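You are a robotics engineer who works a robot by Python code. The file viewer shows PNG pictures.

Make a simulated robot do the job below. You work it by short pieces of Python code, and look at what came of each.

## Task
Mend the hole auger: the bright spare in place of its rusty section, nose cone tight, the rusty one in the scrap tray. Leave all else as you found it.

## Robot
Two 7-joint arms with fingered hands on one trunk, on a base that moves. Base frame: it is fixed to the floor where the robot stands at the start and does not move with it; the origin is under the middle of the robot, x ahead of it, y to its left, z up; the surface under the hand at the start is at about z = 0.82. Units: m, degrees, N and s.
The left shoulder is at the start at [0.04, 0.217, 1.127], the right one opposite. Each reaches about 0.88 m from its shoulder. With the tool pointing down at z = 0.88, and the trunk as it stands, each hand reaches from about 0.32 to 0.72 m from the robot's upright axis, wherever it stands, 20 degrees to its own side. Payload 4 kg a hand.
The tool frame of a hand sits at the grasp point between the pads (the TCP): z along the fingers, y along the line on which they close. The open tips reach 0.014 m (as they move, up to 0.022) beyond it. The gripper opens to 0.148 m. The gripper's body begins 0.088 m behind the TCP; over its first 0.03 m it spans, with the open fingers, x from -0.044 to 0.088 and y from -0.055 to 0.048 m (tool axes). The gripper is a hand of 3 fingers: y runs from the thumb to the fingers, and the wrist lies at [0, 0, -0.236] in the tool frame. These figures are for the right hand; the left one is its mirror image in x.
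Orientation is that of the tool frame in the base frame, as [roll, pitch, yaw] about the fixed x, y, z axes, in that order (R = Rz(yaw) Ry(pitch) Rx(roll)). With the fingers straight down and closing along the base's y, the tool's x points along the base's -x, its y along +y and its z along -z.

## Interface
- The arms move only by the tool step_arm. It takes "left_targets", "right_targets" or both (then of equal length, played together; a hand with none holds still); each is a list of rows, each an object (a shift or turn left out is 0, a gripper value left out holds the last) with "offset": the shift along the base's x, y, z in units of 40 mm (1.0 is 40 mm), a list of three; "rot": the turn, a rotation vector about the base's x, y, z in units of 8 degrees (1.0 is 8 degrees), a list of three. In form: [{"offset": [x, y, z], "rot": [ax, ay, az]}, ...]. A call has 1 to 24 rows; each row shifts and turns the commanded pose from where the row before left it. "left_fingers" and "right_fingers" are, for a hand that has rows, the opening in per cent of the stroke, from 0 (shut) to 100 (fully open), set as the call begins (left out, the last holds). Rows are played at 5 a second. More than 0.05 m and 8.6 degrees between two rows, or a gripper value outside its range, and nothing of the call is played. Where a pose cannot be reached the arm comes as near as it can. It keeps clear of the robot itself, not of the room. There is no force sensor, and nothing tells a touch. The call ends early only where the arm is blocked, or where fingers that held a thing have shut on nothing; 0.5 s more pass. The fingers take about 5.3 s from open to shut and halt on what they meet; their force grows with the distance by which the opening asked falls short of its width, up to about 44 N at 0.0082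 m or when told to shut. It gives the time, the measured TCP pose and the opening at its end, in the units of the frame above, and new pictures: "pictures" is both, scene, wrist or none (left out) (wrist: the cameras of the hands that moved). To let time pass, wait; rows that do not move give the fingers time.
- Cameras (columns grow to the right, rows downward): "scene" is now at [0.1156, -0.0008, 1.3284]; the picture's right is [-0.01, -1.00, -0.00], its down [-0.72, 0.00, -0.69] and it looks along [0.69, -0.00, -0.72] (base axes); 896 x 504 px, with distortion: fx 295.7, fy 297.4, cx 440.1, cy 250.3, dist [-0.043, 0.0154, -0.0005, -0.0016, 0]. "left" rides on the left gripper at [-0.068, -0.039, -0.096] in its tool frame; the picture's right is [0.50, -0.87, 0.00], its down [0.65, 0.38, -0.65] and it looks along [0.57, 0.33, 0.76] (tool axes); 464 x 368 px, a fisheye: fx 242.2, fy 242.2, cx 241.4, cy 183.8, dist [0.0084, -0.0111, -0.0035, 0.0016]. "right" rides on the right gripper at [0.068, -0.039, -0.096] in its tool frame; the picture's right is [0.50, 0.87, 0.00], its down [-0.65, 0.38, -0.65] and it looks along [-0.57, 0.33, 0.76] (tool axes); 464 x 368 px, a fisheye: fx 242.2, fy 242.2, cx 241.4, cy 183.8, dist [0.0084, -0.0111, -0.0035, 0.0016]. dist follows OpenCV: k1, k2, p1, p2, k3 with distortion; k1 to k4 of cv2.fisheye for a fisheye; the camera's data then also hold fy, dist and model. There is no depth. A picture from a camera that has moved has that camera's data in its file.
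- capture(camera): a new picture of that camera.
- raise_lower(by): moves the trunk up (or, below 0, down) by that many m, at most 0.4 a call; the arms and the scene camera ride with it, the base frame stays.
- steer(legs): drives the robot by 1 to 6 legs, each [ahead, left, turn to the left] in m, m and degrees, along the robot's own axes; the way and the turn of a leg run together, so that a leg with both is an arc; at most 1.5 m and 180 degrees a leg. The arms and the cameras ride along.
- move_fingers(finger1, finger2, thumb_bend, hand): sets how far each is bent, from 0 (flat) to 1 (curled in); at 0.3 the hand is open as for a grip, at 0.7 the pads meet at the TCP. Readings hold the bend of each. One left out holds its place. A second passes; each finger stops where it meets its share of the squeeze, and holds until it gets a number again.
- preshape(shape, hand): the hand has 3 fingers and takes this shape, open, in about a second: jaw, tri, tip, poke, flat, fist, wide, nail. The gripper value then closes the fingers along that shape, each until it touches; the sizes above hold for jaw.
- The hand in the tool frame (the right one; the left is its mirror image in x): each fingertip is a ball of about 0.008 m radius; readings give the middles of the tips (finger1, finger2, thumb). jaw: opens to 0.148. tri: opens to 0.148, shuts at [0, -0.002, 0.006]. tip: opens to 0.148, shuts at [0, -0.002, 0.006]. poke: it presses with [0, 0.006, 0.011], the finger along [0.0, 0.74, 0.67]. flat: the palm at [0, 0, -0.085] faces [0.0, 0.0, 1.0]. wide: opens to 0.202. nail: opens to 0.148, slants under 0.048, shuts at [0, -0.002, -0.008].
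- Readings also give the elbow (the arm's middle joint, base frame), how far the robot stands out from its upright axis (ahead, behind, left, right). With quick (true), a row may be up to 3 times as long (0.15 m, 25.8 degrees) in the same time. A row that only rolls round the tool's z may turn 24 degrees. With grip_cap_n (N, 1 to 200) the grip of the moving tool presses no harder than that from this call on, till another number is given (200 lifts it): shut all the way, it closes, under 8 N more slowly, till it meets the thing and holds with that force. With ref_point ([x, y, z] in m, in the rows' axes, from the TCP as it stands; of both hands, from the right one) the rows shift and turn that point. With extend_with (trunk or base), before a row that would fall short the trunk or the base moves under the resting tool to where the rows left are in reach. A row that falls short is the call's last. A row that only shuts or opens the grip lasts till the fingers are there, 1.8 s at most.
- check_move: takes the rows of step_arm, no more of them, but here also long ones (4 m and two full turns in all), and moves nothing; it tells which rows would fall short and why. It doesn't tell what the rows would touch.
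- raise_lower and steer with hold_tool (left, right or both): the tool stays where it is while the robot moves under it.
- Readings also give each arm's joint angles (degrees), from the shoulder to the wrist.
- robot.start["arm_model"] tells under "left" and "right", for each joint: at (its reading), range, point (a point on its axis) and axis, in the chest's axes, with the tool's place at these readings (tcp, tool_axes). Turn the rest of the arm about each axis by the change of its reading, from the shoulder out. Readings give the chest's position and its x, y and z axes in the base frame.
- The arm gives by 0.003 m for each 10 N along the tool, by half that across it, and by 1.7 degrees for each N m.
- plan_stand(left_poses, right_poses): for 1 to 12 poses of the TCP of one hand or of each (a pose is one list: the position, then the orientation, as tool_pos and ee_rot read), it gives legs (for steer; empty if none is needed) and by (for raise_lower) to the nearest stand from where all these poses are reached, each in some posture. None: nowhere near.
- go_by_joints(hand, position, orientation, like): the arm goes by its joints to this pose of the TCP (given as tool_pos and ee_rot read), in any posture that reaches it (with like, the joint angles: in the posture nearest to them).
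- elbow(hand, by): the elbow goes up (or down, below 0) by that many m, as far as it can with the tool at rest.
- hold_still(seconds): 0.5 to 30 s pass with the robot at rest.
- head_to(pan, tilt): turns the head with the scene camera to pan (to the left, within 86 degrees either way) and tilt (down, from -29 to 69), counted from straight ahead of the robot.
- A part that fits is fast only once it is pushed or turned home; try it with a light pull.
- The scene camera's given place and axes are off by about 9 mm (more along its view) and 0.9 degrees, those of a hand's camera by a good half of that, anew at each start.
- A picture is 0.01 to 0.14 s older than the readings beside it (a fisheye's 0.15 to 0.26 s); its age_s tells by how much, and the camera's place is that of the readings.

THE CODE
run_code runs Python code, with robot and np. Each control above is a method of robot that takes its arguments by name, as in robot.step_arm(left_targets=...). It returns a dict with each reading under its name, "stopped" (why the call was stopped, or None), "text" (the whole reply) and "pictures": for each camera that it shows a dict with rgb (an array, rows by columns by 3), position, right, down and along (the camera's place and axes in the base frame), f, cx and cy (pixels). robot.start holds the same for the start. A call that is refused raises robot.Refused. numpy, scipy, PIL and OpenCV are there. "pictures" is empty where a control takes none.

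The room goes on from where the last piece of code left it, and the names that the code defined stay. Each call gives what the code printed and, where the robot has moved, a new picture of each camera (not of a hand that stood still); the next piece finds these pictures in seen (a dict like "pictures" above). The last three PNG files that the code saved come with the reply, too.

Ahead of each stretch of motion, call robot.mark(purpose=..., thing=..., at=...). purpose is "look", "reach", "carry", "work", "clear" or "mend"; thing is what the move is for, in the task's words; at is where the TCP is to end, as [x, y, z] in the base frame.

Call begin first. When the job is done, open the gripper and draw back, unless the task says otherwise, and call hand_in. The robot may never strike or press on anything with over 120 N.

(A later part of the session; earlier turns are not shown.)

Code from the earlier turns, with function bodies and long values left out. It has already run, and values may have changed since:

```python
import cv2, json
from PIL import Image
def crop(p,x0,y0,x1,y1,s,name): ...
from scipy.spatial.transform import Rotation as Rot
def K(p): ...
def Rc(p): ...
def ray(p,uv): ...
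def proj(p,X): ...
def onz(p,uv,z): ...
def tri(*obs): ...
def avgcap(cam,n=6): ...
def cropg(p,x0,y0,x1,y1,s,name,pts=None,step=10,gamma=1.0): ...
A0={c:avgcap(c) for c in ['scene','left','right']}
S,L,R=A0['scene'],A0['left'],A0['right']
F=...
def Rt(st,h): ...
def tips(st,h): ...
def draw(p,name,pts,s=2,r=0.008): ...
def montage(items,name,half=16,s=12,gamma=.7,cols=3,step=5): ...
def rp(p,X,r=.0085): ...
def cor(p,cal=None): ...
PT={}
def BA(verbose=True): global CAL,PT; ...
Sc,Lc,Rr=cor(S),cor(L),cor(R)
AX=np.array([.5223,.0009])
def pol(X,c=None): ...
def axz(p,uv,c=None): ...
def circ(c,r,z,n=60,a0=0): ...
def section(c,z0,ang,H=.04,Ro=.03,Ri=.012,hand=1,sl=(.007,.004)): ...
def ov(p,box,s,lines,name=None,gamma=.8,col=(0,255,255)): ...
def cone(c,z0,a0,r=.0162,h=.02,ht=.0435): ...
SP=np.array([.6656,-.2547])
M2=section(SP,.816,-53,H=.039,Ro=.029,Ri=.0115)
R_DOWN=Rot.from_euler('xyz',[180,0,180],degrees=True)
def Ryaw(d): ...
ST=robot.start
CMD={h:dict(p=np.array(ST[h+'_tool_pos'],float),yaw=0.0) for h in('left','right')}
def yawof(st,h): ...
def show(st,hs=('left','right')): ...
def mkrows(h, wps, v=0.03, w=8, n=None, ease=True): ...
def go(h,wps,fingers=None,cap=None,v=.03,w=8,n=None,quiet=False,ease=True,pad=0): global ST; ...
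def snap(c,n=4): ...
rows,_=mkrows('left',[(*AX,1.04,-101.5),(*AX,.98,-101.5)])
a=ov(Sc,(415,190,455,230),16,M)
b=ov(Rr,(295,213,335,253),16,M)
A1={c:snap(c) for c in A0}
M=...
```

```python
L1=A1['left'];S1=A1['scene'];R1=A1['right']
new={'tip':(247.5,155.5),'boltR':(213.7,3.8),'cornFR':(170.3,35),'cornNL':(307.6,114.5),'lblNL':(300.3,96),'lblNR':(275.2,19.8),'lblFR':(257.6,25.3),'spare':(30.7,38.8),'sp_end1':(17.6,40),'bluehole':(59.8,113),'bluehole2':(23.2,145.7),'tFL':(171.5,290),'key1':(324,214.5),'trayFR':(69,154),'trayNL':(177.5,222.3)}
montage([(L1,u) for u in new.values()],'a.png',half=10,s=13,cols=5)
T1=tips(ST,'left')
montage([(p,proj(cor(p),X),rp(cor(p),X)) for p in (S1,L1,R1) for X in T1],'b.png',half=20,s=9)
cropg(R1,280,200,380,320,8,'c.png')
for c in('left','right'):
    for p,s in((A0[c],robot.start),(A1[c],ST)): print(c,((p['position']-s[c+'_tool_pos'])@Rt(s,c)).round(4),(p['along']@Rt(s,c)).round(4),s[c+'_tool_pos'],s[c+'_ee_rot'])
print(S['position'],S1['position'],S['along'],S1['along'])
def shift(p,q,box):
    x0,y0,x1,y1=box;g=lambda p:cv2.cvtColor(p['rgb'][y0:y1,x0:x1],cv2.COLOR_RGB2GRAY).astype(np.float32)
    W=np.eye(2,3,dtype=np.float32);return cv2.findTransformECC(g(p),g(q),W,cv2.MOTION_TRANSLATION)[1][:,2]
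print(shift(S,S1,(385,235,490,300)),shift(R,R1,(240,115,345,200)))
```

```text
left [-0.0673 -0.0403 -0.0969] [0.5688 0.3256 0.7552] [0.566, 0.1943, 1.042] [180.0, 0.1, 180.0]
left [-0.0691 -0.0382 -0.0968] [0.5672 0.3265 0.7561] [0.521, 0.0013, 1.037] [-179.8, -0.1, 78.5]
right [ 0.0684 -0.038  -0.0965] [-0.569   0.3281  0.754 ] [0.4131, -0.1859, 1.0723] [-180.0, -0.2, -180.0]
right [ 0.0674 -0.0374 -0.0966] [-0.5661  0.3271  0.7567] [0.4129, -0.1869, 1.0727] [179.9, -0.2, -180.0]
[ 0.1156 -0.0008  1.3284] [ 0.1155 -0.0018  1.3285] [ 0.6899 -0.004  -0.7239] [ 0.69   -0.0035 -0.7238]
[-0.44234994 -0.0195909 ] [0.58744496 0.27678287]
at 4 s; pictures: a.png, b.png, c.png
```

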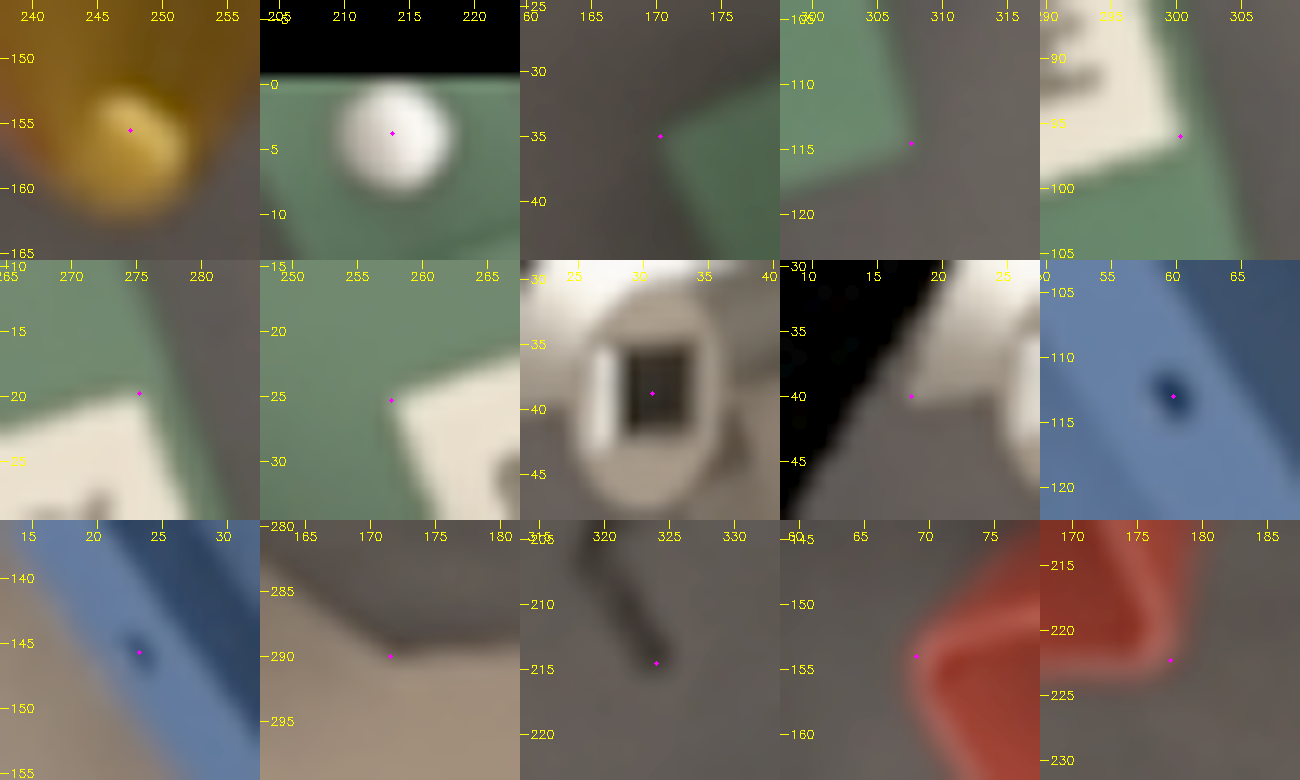

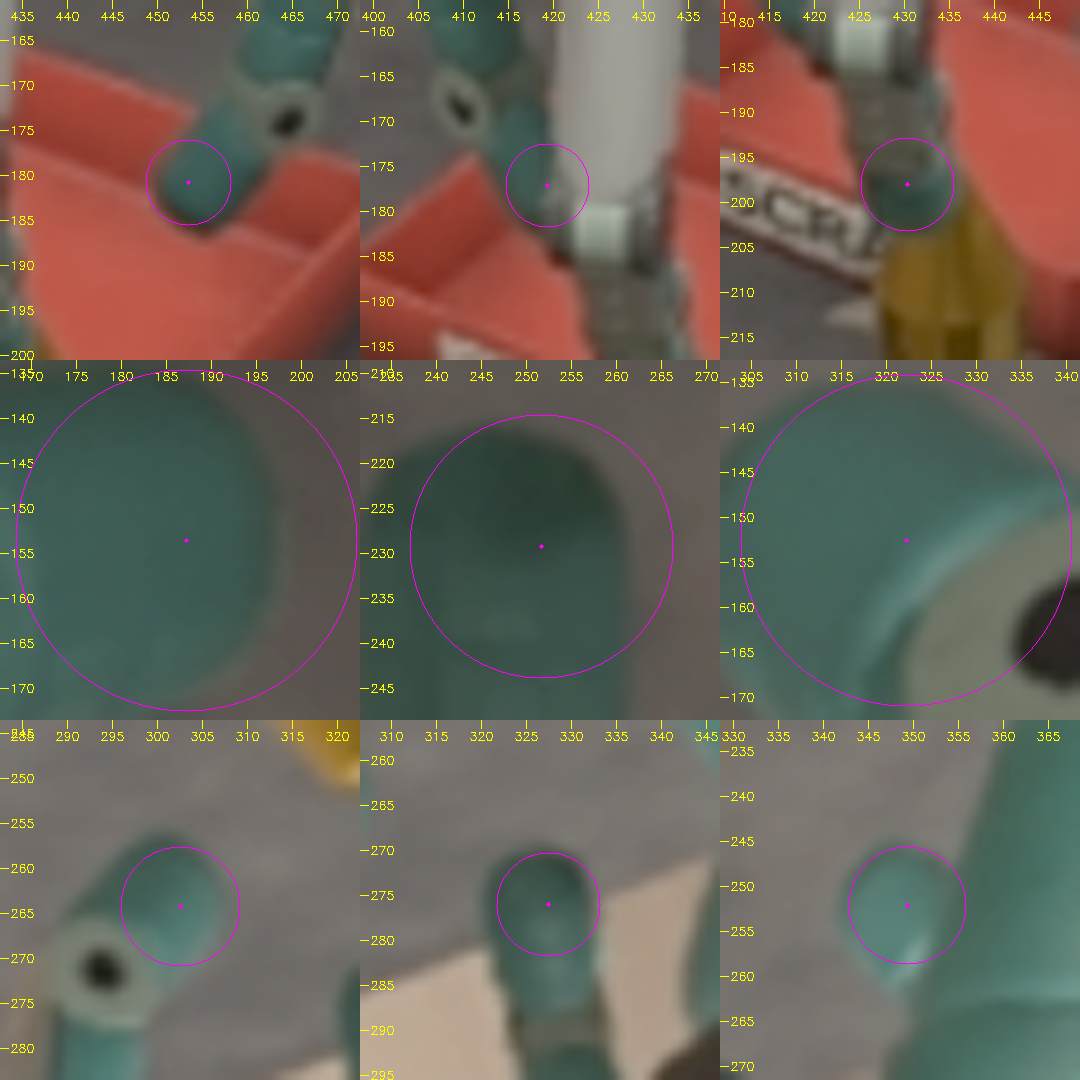

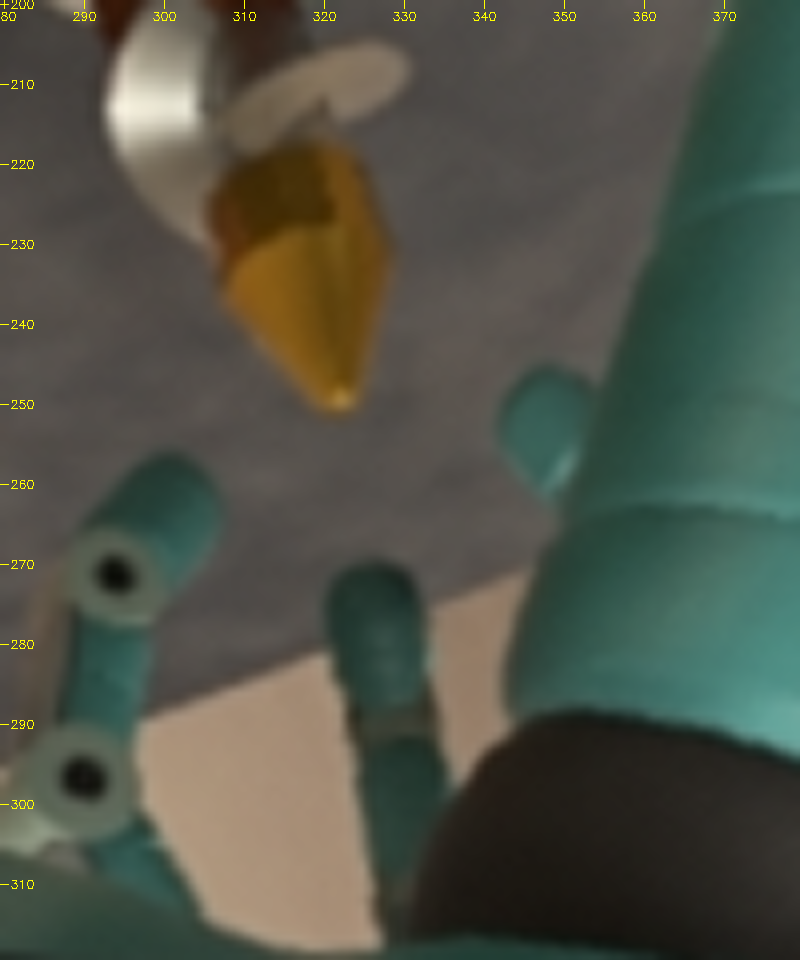

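```python
def toolpose(p):
    sx=1 if p['cam']=='right' else -1
    e=np.radians(40.9); rad=np.array([sx*np.cos(np.pi/6),-.5,0])
    al=-rad*np.sin(e)+np.array([0,0,np.cos(e)]); rt=np.array([.5,sx*np.cos(np.pi/6),0]); dn=np.cross(al,rt)
    R0=Rc(p);U,_,Vt=np.linalg.svd(R0);R0=U@Vt
    Rtool=R0@np.array([rt,dn,al])
    return p['position']-Rtool@(rad*.0783+[0,0,-.0964]),Rtool
def tp(p):
    X,Rr_=toolpose(p);M=Rr_@R_DOWN.as_matrix().T
    return X.round(4),round(np.degrees(np.arctan2(M[1,0],M[0,0])),2),Rr_[:,2].round(4)
for p in (L,L1,R,R1): print(tp(p))
print(tp(L1)[0]-tp(L)[0],CMD['left']['p']-robot.start['left_tool_pos'])
def tipsn(p,r,z=.006):
    X,Rr_=toolpose(p);sx=1 if p['cam']=='right' else -1
    r=np.broadcast_to(r,3)
    t=np.array([[sx*.866*r[0],.5*r[0],z],[-sx*.866*r[1],.5*r[1],z],[0,-r[2],z]]);return X+t@Rr_.T
new.update(tip=(247.2,156.5),lblNL=(300.7,96.4),spare=(30.1,39),cornNL=(307.9,115))
for k,u in new.items(): F[k].append((L1,u) if k!='tip' else (L1,u,1.))
T=np.r_[tipsn(L,.082),tipsn(R,.082)];T1=tipsn(L1,.0348)
KN=[(S,X,u,.7) for X,u in zip(T,[(313.7,148.2),(289.3,193.7),(373.3,167.4),(557.5,248.4),(529.8,178.6),(629.4,209)])]
KN+=[(L,T[0],(88,111),2.5),(L,T[1],(244.8,270.3),2.5),(L,T[2],(406,114),2.5),(R,T[3],(375.5,100.5),2.5),(R,T[4],(242,245.3),2.5),(R,T[5],(108,101.3),2.5),(R,T[1],(415.7,278.6),1)]
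KN+=[(S1,T1[0],(453.8,181.3),.7),(S1,T1[2],(429.7,198.3),.7),(L1,T1[0],(180.5,152.5),2.5),(L1,T1[1],(246.5,230.5),2.5),(L1,T1[2],(315.5,152.5),2.5),(R1,T1[0],(300.8,263),.7),(R1,T1[1],(326.3,275.8),.7),(R1,T1[2],(348.3,252),.7)]
BA()
```

```text
(array([0.5652, 0.1929, 1.0426]), 0.08, array([-0.0001, -0.0013, -1.    ]))
(array([ 0.5216, -0.0001,  1.0374]), -101.47, array([-0.0038,  0.0025, -1.    ]))
(array([ 0.4127, -0.1847,  1.0726]), -0.03, array([-0.001 ,  0.0013, -1.    ]))
(array([ 0.4132, -0.1852,  1.0728]), 0.06, array([-0.0043,  0.0006, -1.    ]))
[-0.0436 -0.193  -0.0052] [-0.0437 -0.1934 -0.007 ]
rms 0.42623421475912604
scene [-1.48  0.65  0.52] [-1.9  7.9 -2.4] sd [0.15 0.18 0.1 ] [1.9 1.4 1. ]
left [ 0.19  0.   -0.28] [-3.1 -7.3 13.3] sd [0.17 0.13 0.15] [0.6 0.6 0.7]
right [-0.35 -0.05  0.18] [-0.7  4.7 -8.4] sd [0.18 0.15 0.14] [1. 1. 1.]
tip [0.5222 0.0011 1.0063] [0.9 0.8 1.1] [[-0.3, -0.4], [-0.0, -0.1], [0.1, -0.4]]
boltR [ 0.4899 -0.086   0.8285] [0.7 0.6 1.1] [[0.2, -0.3], [-0.2, 0.1], [-0.1, 0.0], [0.3, -0.1]]
boltL [0.5527 0.0866 0.8287] [0.7 0.7 1.2] [[0.3, 0.1], [-0.1, 0.0]]
cornNR [ 0.4394 -0.0542  0.8323] [0.9 0.8 1. ] [[-0.0, 0.1], [-0.0, 0.0]]
cornFR [ 0.55   -0.0947  0.8321] [0.8 0.7 1. ] [[0.1, -0.2], [0.3, 0.3], [0.2, -0.1], [0.0, -0.2]]
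cornNL [0.4932 0.0951 0.8322] [0.5 0.5 1. ] [[-0.4, -0.1], [0.2, -0.1], [0.3, 0.0], [-0.2, 0.1]]
lblNL [0.486  0.0671 0.8326] [0.5 0.5 1. ] [[-0.2, 0.1], [-0.1, -0.7], [-0.2, 0.0], [-0.2, 0.0]]
lblFL [0.5058 0.0598 0.8324] [0.7 0.7 1. ] [[-0.0, 0.2], [-0.0, -0.1]]
lblNR [ 0.4518 -0.0274  0.8323] [0.6 0.5 1. ] [[-0.0, -0.2], [-0.1, -0.2], [0.1, 0.1]]
lblFR [ 0.4713 -0.0347  0.8323] [0.7 0.6 1. ] [[0.1, -0.0], [0.2, 0.1], [-0.0, -0.0]]
spare [ 0.6634 -0.2539  0.859 ] [2.1 1.4 2.2] [[0.2, -0.0], [-0.1, 0.3], [0.3, -0.0]]
sp_end1 [ 0.6799 -0.2792  0.8585] [2.3 1.6 2.3] [[0.2, 0.1], [0.3, -0.2], [-0.2, 0.1]]
bluehole [ 0.7331 -0.1556  0.8504] [2.5 1.2 2.3] [[0.0, 0.1], [0.1, 0.0], [-0.1, 0.0]]
bluehole2 [ 0.8545 -0.2019  0.8504] [3.6 1.6 2.3] [[-0.0, 0.1], [-0.0, 0.0], [0.0, 0.0]]
trayNR [ 0.6672 -0.0348  0.8599] [3.6 2.  2.9] [[0.5, 0.3], [0.3, 0.6]]
trayFR [ 0.7792 -0.1094  0.8599] [3.9 1.6 2.9] [[-0.0, 0.1], [0.4, -0.1], [-0.4, 0.1]]
trayFL [0.8682 0.0263 0.86  ] [5.5 2.7 2.9] [[-0.3, 0.1], [-0.2, -0.1]]
trayNL [0.7581 0.1009 0.86  ] [3.7 2.4 2.9] [[-0.8, 0.1], [-0.0, 0.3], [-0.3, -0.6]]
tNL [0.5158 0.5297 0.8199] [1.5 1.6 1.6] [[-0.3, -0.4], [0.3, -0.1]]
tFL [1.0895 0.3181 0.8197] [3.6 3.1 1.7] [[0.4, 0.0], [0.2, 0.0], [0.1, 0.4]]
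tFR [ 0.7518 -0.6132  0.8198] [3.2 3.9 1.7] [[-0.3, -0.1], [-0.2, -0.2]]
tNR [ 0.1736 -0.4022  0.8198] [1.7 2.4 1.7] [[-0.0, -0.0]]
key1 [0.575  0.2954 0.8223] [0.8 0.9 1.6] [[0.1, 0.4], [-0.1, -0.0], [-0.1, 0.1]]
key2 [0.4792 0.2711 0.8221] [0.9 0.8 1.5] [[0.1, 0.1], [-0.1, 0.0]]
[[-0.4, 0.4], [0.2, 0.4], [-1.2, 0.6], [-0.6, 0.2], [0.3, 0.6], [0.1, 0.2], [-0.6, 1.0], [0.4, -1.2], [0.3, 1.2], [0.8, -0.4], [0.7, -1.6], [0.6, -0.6], [-0.0, -0.1], [0.5, -0.7], [1.1, -1.0], [-0.3, 0.6], [0.0, -1.3], [0.6, 1.6], [-0.1, 0.6], [-0.2, -0.1], [-0.5, 0.3]]
at 4 s; pictures: none, as the robot has not moved
```

```python
Sc,Lc,Rr=cor(S),cor(L),cor(R)
print((PT['boltL']+PT['boltR'])/2,(PT['cornFR']+PT['cornNL'])/2)
AX=np.array([.5218,.0006])
for n,o in {'rbL':[(Sc,(422.5,240.8)),(Lc,(396.3,54.5))],'rbR':[(Sc,(449.3,247.2)),(Rr,(296.3,179))],'topL':[(Sc,(421.3,212.7)),(Lc,(440,77.5))],'topR':[(Sc,(451,219)),(Rr,(305.8,214.3))],'midR':[(Sc,(450.6,234)),(Rr,(301,195))]}.items():
    X,r=tri(*o);print(n,X,r,pol(X))
M=section(AX,.887,70,H=.0385,Ro=.029,Ri=.012)+section(AX,.9255,70,H=.0385,Ro=.029,Ri=.012)+[circ(AX,.045,.873)]+cone(AX,.963,18.5,h=.017,ht=.0435)
a=ov(Sc,(400,190,470,280),10,M);b=ov(Rr,(270,165,340,255),10,M)
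Image.fromarray(np.hstack([a,b])).save('a.png')
Image.fromarray(np.hstack([ov(cor(L1),(195,35,295,170),7,M),ov(cor(L1),(195,35,295,170),7,[])])).save('b.png')
```

```text
[0.52130201 0.00028736 0.82857309] [0.52158094 0.00015972 0.83212305]
rbL [0.531  0.0276 0.8873] [array([ 0.1, -0.1]), array([-0.2,  0.1])] (0.0285, 71.2, 0.8873)
rbR [ 0.5125 -0.0265  0.8869] [array([-0., -0.]), array([ 0. , -0.1])] (0.0287, -108.9, 0.8869)
topL [0.5306 0.0273 0.9622] [array([-0.2,  0.1]), array([ 0.4, -0.2])] (0.0281, 71.8, 0.9622)
topR [ 0.5108 -0.0276  0.9641] [array([-0. , -0.1]), array([ 0. , -0.1])] (0.0303, -111.3, 0.9641)
midR [ 0.5104 -0.0278  0.9263] [array([-0. , -0.1]), array([ 0. , -0.1])] (0.0306, -111.9, 0.9263)
at 4 s; pictures: a.png, b.png
```

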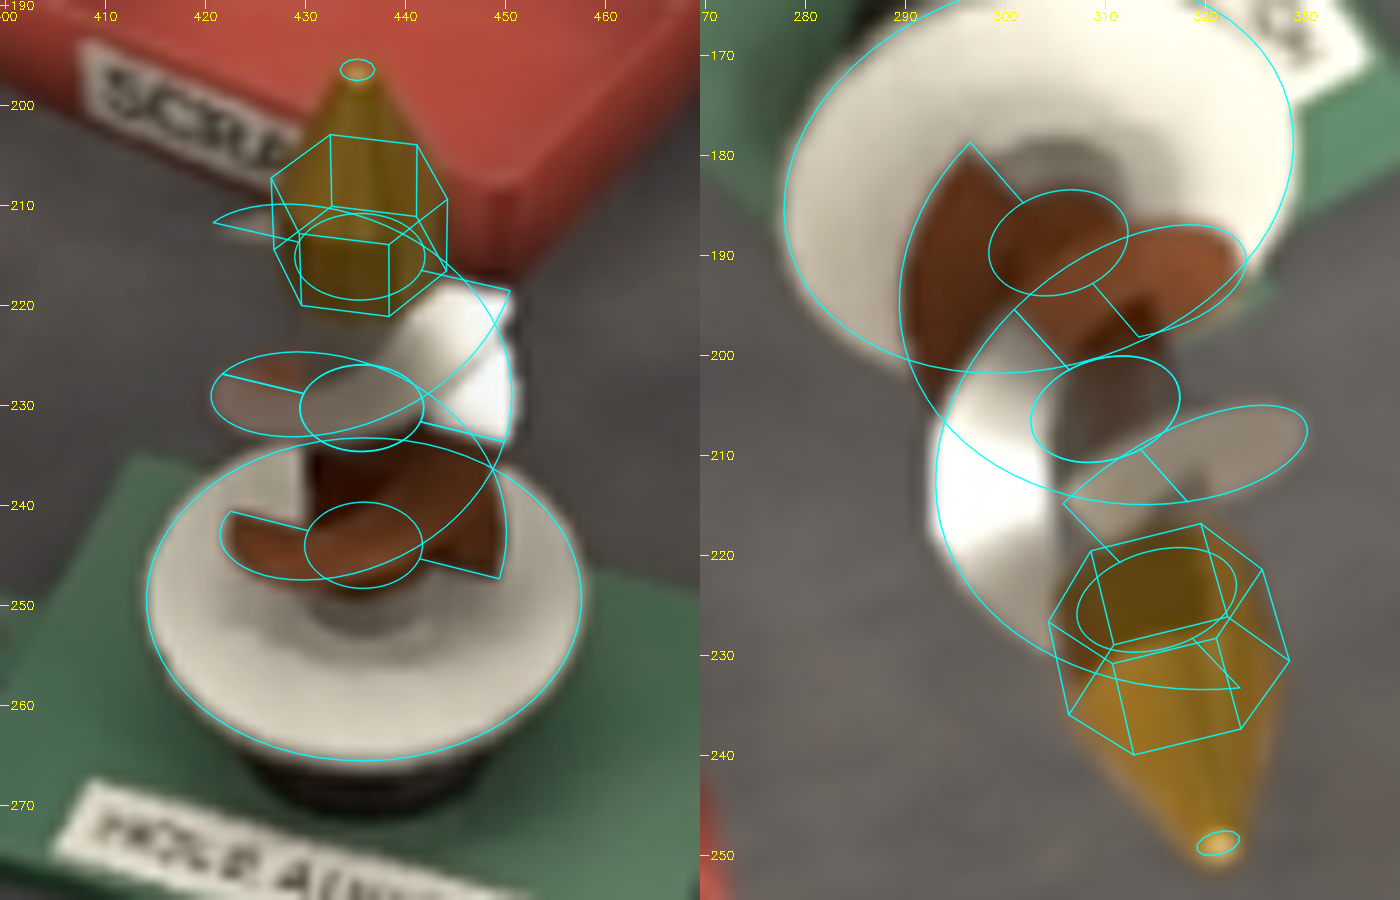

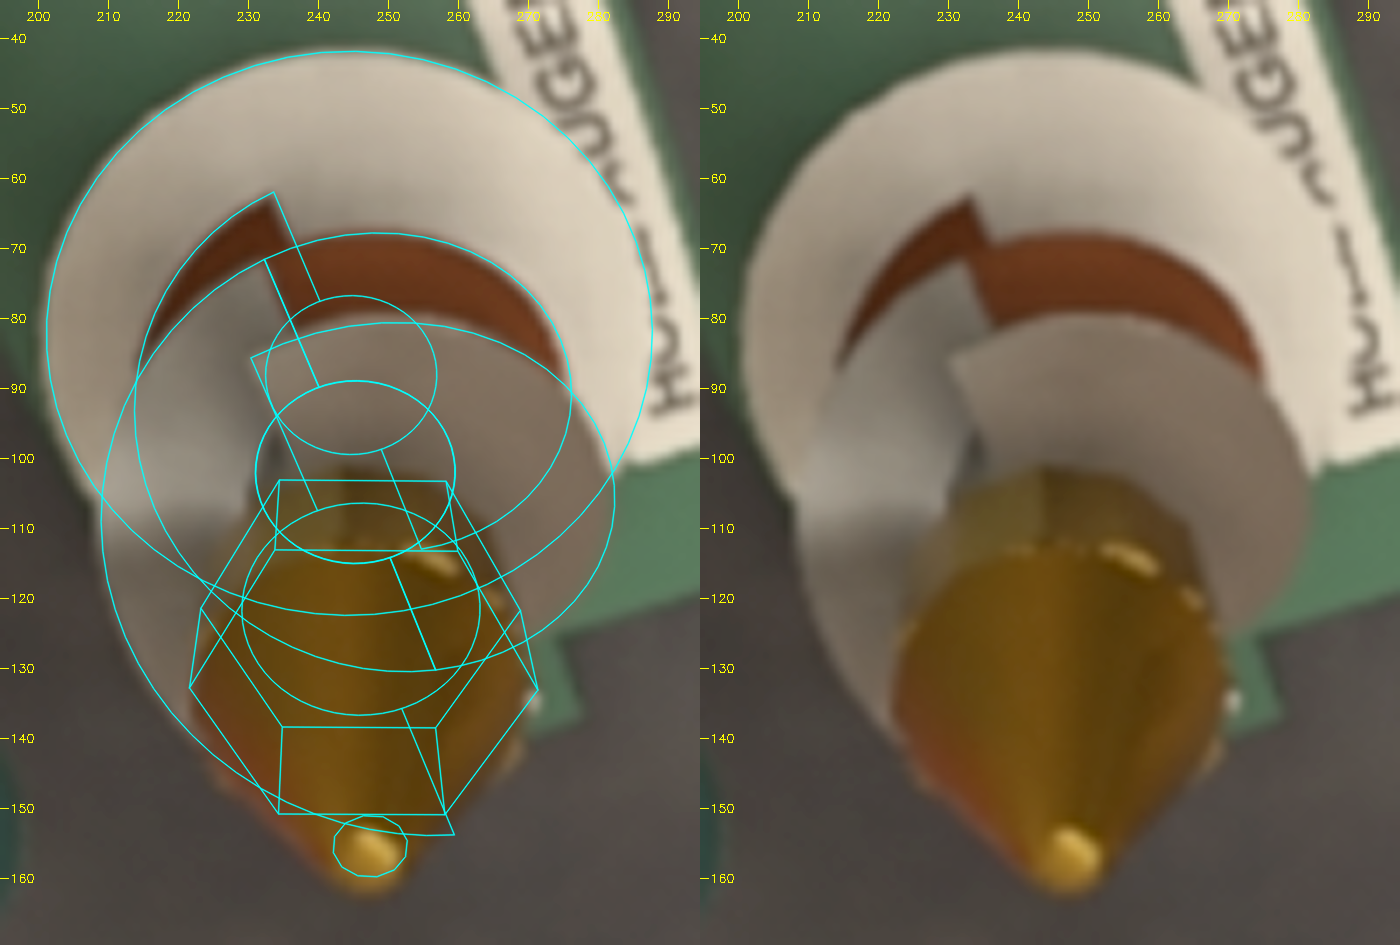

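```python
go('left',[(.5225,.0016,.9792,-101.5)],fingers=28,v=.015)
L2=snap('left');R2=snap('right');print(tp(L2))
T2=tipsn(L2,.0287)
ov(cor(L2),(130,60,360,290),4,[circ(AX,.0155,.963),circ(AX,.0155,.980),circ(AX,.003,1.0063)],'a.png')
ov(cor(R2),(270,180,360,280),9,[circ(AX,.0155,.963),circ(AX,.0155,.980)],'b.png')
```

```text
t 5.6 stopped None chest [0.0058, -0.0011, 1.1259]
left [0.5186, 0.0011, 0.9823] cmd [0.5225 0.0016 0.9792] yaw -101.5 -101.5 zax [-0.0031  0.0024 -1.    ] w 0.0406 bend [0.59, 0.59, 0.59]
   tips [[-0.0258, 0.014, 0.0061], [0.0244, 0.0144, 0.006], [-0.0003, -0.0288, 0.0061]] q [107.6, 10.1, -100.2, 81.6, -104.5, 103.7, -154.6]
(array([0.5217, 0.    , 0.9818]), -101.53, array([-0.0028,  0.0012, -1.    ]))
at 6 s; pictures: scene, left, a.png, b.png
```

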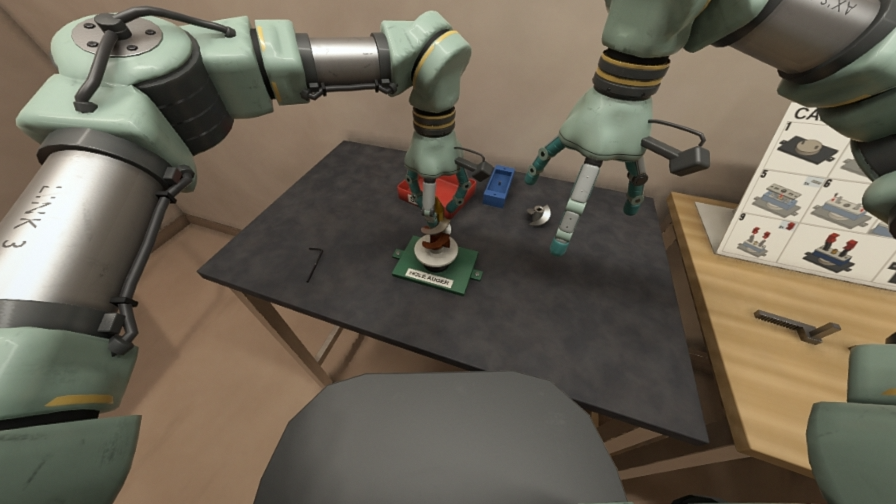

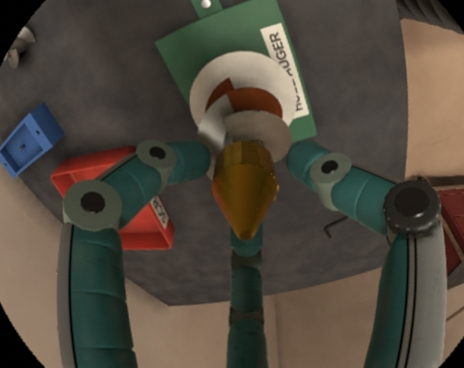

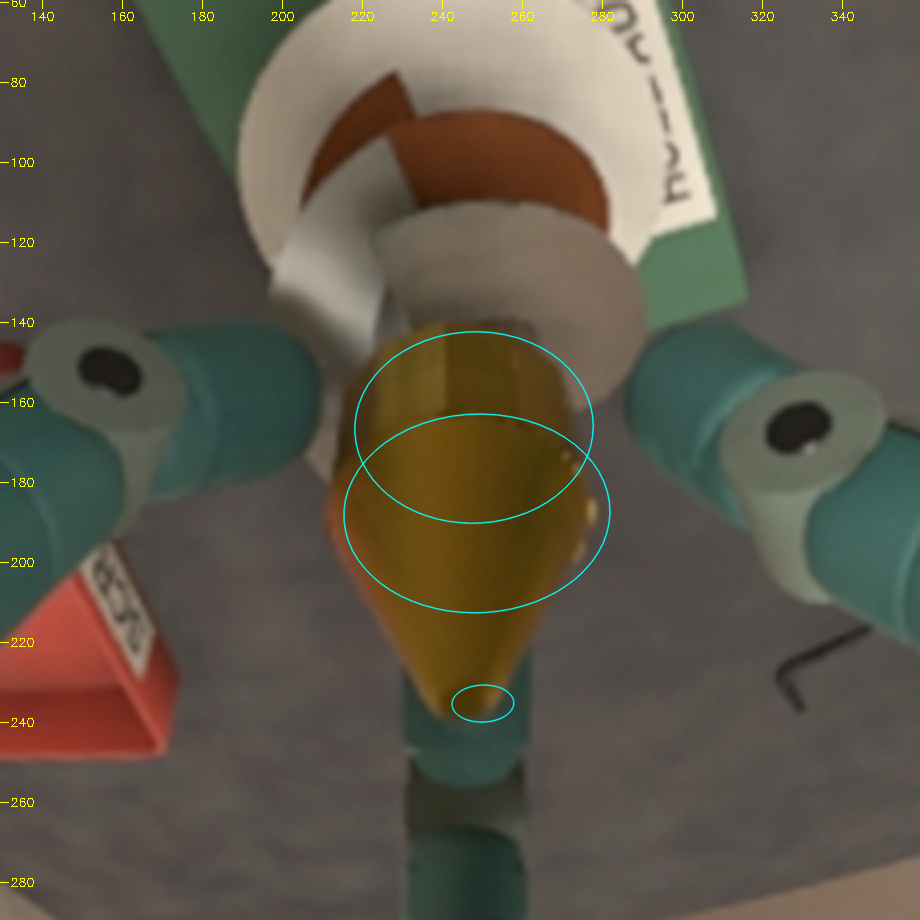

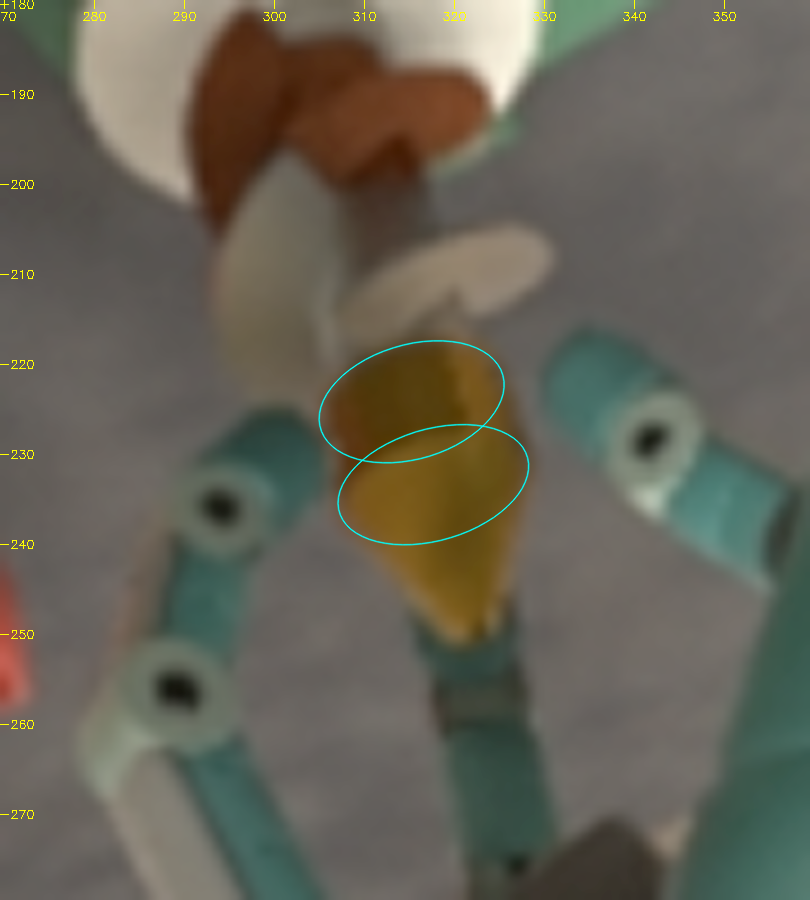

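```python
go('left',[(.5233,.0009,.9787,-101.5)],fingers=0,pad=5)
L3=snap('left');print(tp(L3))
robot.mark(purpose='work',thing='nose cone',at=[AX[0],AX[1],.981])
go('left',[(.5233,.0009,.9789,-61.5)],w=8)
L4=snap('left');R4=snap('right');print(tp(L4))
Image.fromarray(np.hstack([ov(cor(p),(150,40,340,260),4,[]) for p in(L3,L4)])).save('a.png')
Image.fromarray(np.hstack([ov(cor(p),(270,160,360,270),8,[]) for p in(R2,R4)])).save('b.png')
```

```text
t 7.1 stopped None chest [0.0054, -0.001, 1.1259]
left [0.5191, 0.0011, 0.9796] cmd [0.5233 0.0009 0.9787] yaw -101.6 -101.5 zax [-0.0031  0.0024 -1.    ] w 0.0263 bend [0.64, 0.64, 0.63]
   tips [[-0.0183, 0.0093, 0.0049], [0.0172, 0.0111, 0.0051], [-0.0003, -0.0183, 0.0056]] q [107.4, 10.0, -100.3, 81.5, -104.5, 103.6, -154.7]
(array([0.5207, 0.0005, 0.9801]), -101.54, array([-0.0032,  0.0013, -1.    ]))
t 8.9 stopped None chest [0.0053, -0.0015, 1.1259]
left [0.52, 0.0002, 0.9788] cmd [0.5233 0.0009 0.9789] yaw -61.6 -61.5 zax [ 0.0007  0.0024 -1.    ] w 0.0264 bend [0.64, 0.64, 0.63]
   tips [[-0.0164, 0.0111, 0.005], [0.0179, 0.0097, 0.005], [-0.0003, -0.0183, 0.0056]] q [106.2, 10.1, -98.4, 81.5, -106.9, 105.4, -115.1]
(array([ 0.5206, -0.0009,  0.9798]), -61.67, array([-0.0002,  0.001 , -1.    ]))
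at 9 s; pictures: scene, left, a.png, b.png
```

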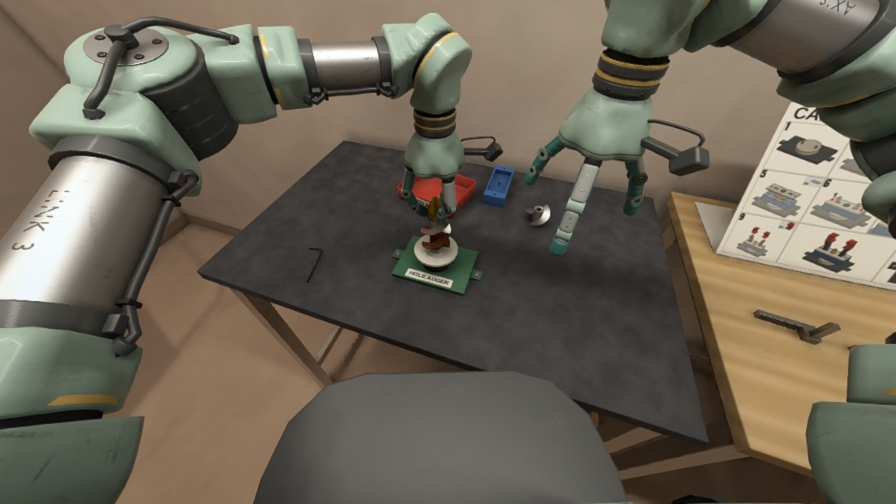

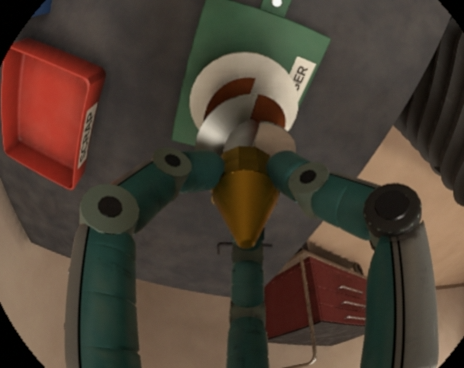

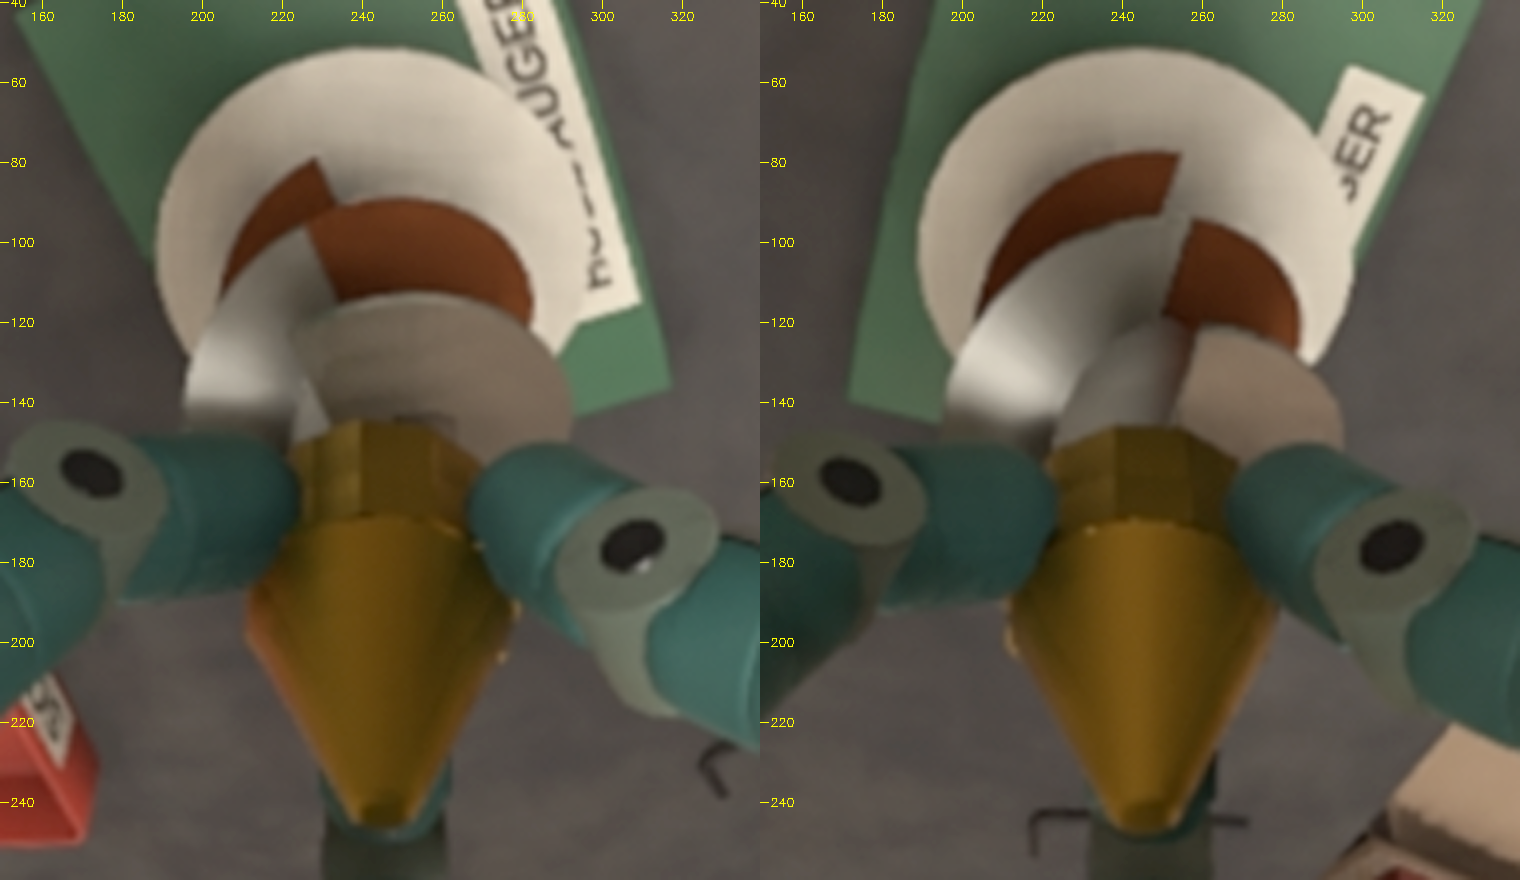

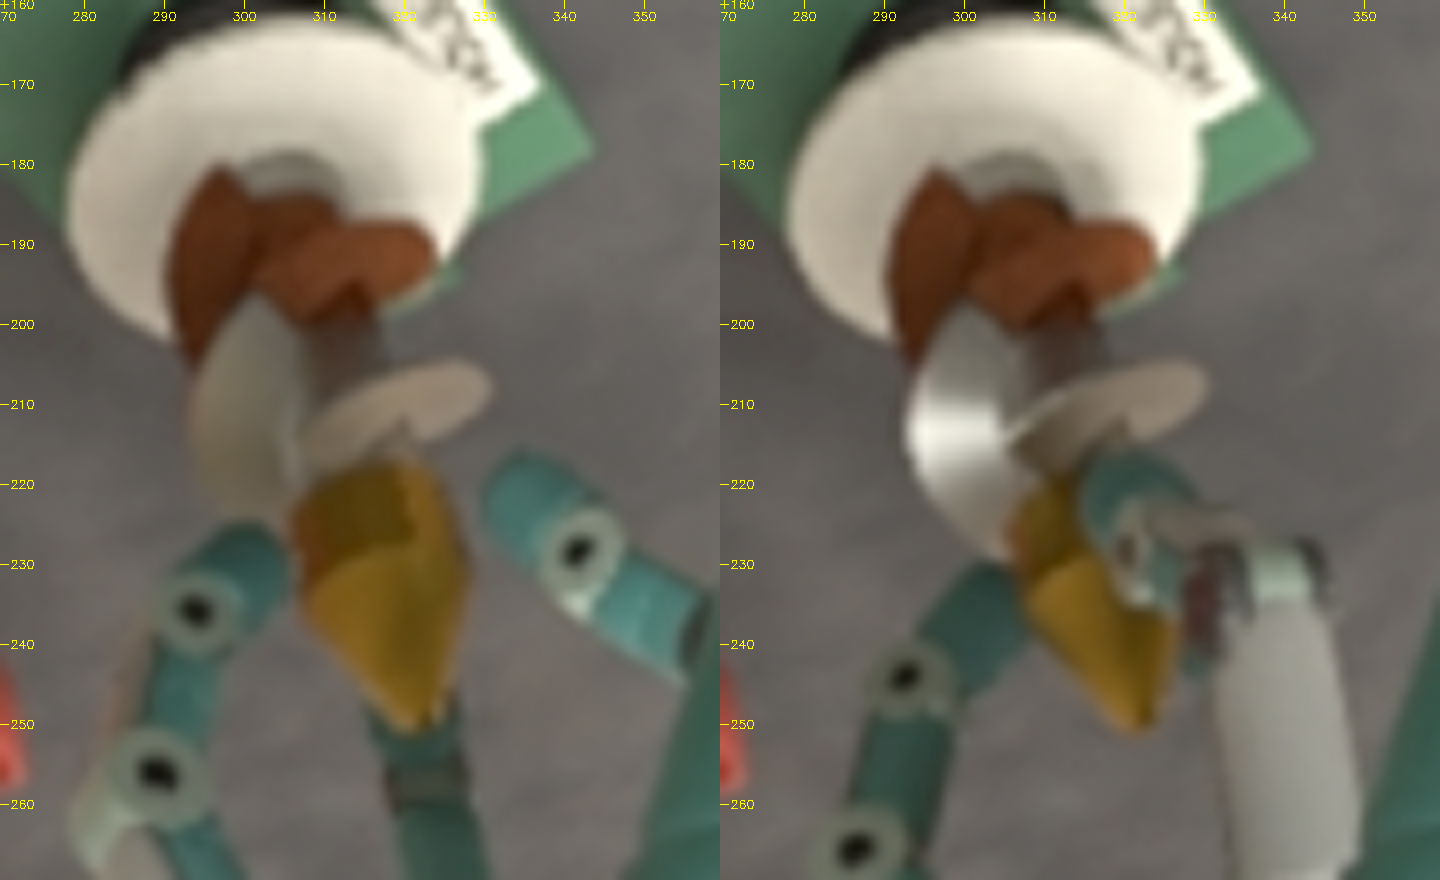

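```python
try:
    go('left',[(.5233,.0012,.9815,208.5)],w=20)
except robot.Refused as e:
    print('refused',e)
    go('left',[(.5233,.0012,.9815,208.5)],w=8)
L5=snap('left');R5=snap('right');S5=snap('scene');print(tp(L5))
Image.fromarray(np.hstack([ov(cor(p),(150,40,340,260),4,[]) for p in(L4,L5)])).save('a.png')
Image.fromarray(np.hstack([ov(cor(p),(270,160,360,270),8,[]) for p in(R4,R5)])).save('b.png')
```

```text
t 12.5 stopped None chest [0.006, -0.0004, 1.1262]
left [0.519, 0.0025, 0.9811] cmd [0.5233 0.0012 0.9815] yaw -151.5 208.5 zax [-0.0064  0.0045 -1.    ] w 0.0264 bend [0.64, 0.64, 0.63]
   tips [[-0.0164, 0.0111, 0.005], [0.0179, 0.0097, 0.005], [-0.0003, -0.0183, 0.0056]] q [92.0, 9.4, -75.3, 81.4, -139.5, 133.4, 141.4]
(array([0.5202, 0.0016, 0.982 ]), -151.5, array([-0.0075,  0.0044, -1.    ]))
at 13 s; pictures: scene, left, a.png, b.png
```

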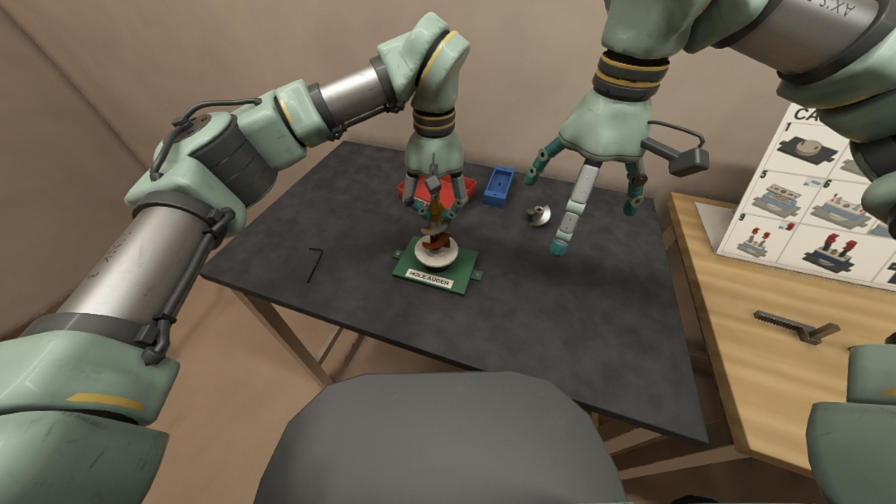

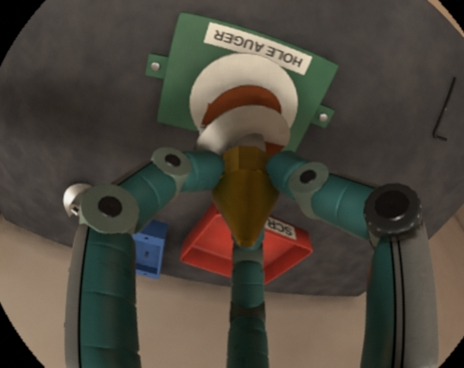

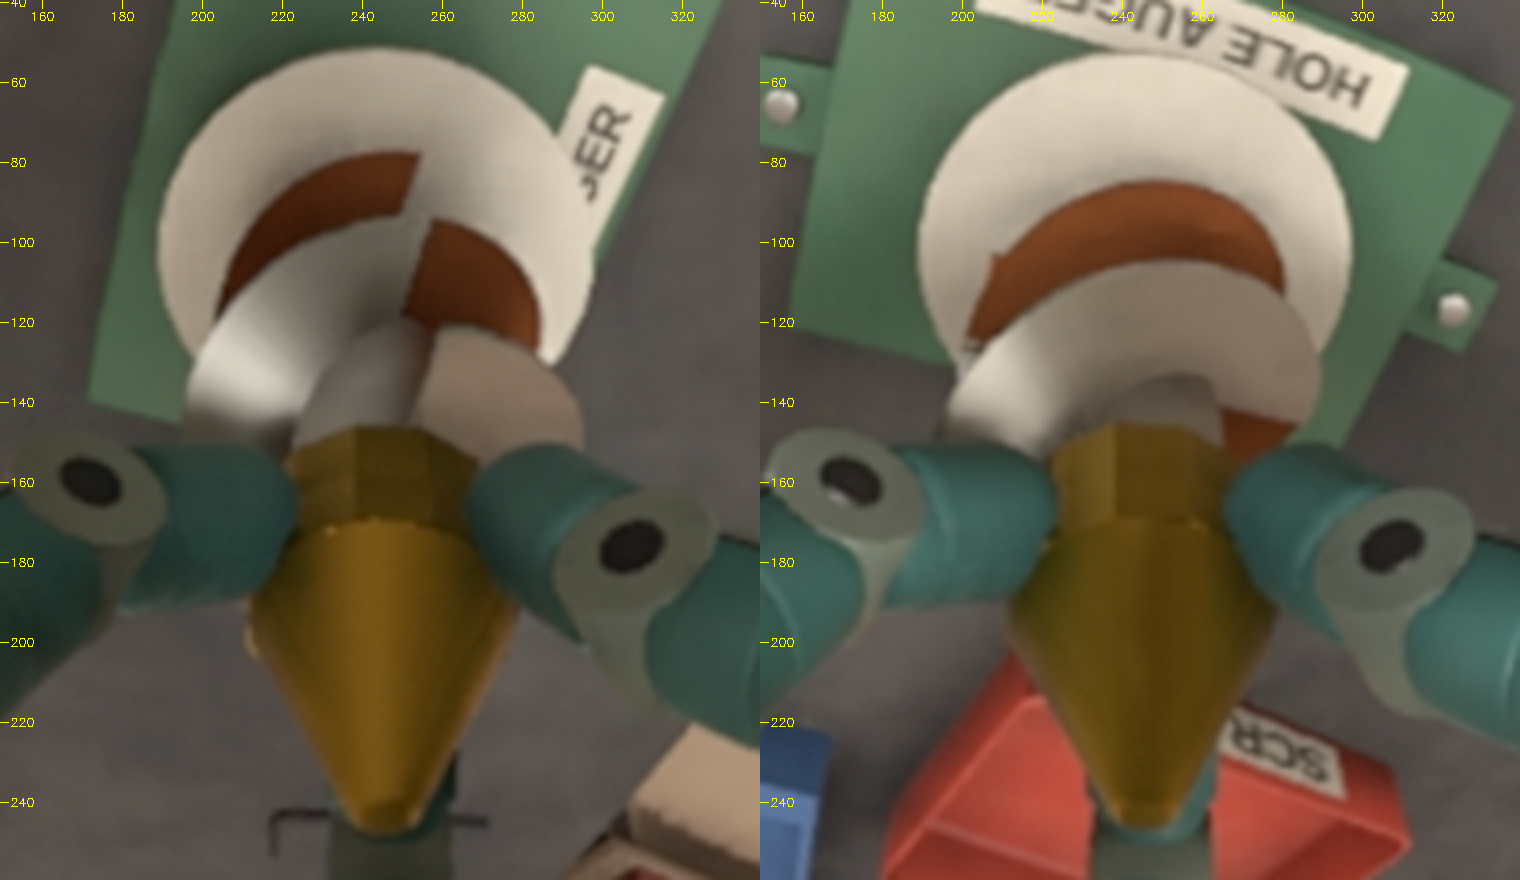

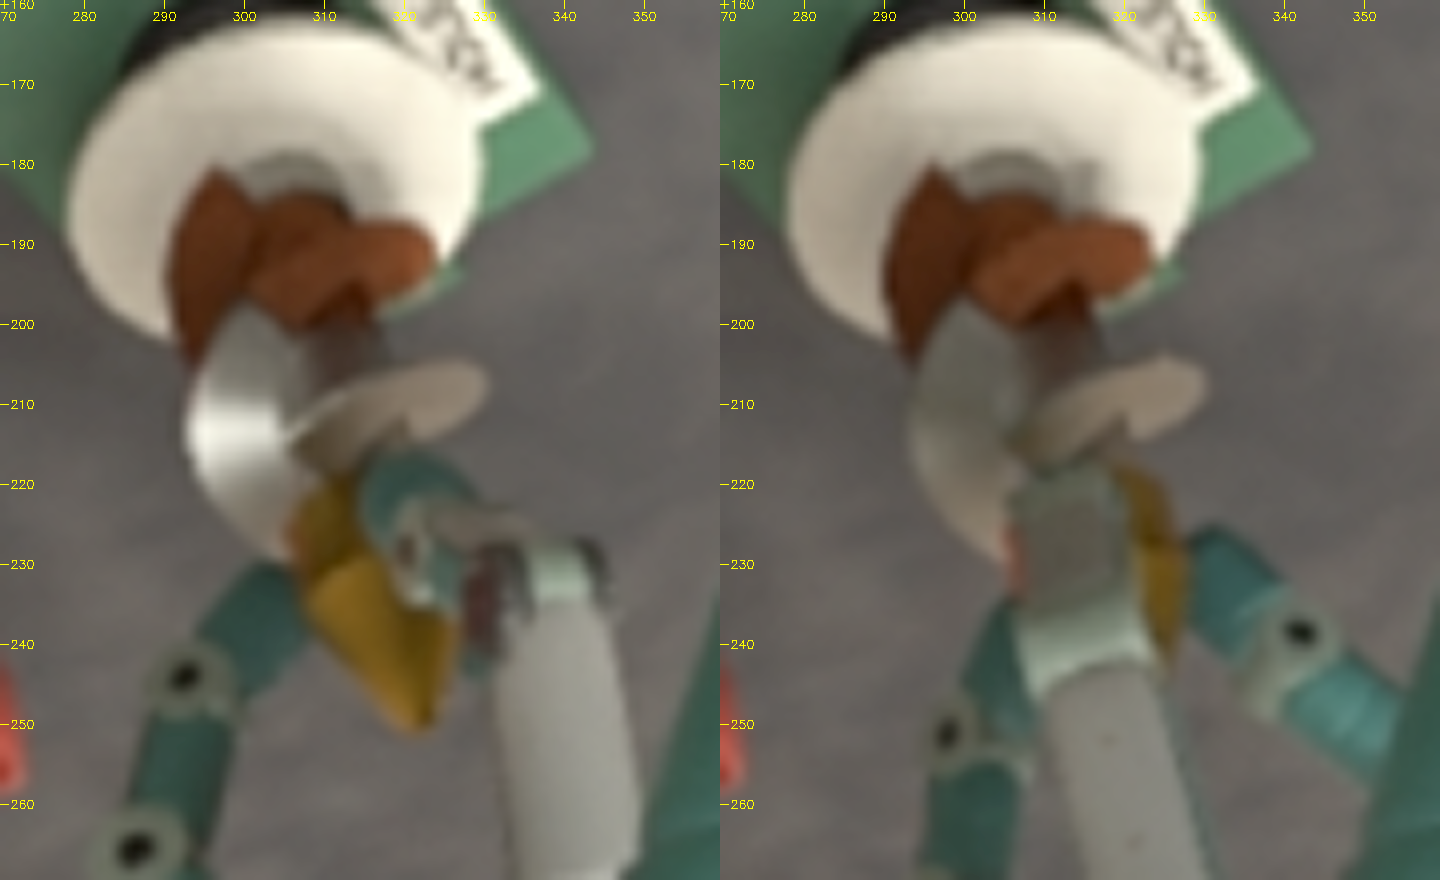

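```python
go('left',[(.5233,.0012,.9845,208.5)])
L6=snap('left');R6=snap('right');print(tp(L6))
print('label',shift(L5,L6,(195,15,335,75)),'cone',shift(L5,L6,(220,150,270,250)),'finger in R',shift(R5,R6,(328,228,355,260)))
print('expected label shift for 3mm',proj(cor(L5),PT['lblFL']-[0,0,.003])-proj(cor(L5),PT['lblFL']))
Image.fromarray(np.hstack([ov(cor(p),(150,40,340,260),4,[]) for p in(L5,L6)])).save('a.png')
```

```text
t 13.0 stopped None chest [0.0062, -0.0004, 1.1262]
left [0.519, 0.0025, 0.9812] cmd [0.5233 0.0012 0.9845] yaw -151.4 208.5 zax [-0.0079  0.0036 -1.    ] w 0.0263 bend [0.64, 0.64, 0.63]
   tips [[-0.0164, 0.0111, 0.005], [0.0179, 0.0097, 0.005], [-0.0003, -0.0183, 0.0056]] q [92.0, 9.4, -75.3, 81.3, -139.5, 133.4, 141.5]
(array([0.5202, 0.0016, 0.9821]), -151.38, array([-0.0084,  0.0047, -1.    ]))
label [0.33115554 0.15353514] cone [0.07380321 0.46719572] finger in R [ 0.12020886 -0.25256136]
expected label shift for 3mm [-0.69394115 -0.77634416]
at 13 s; pictures: scene, a.png
```

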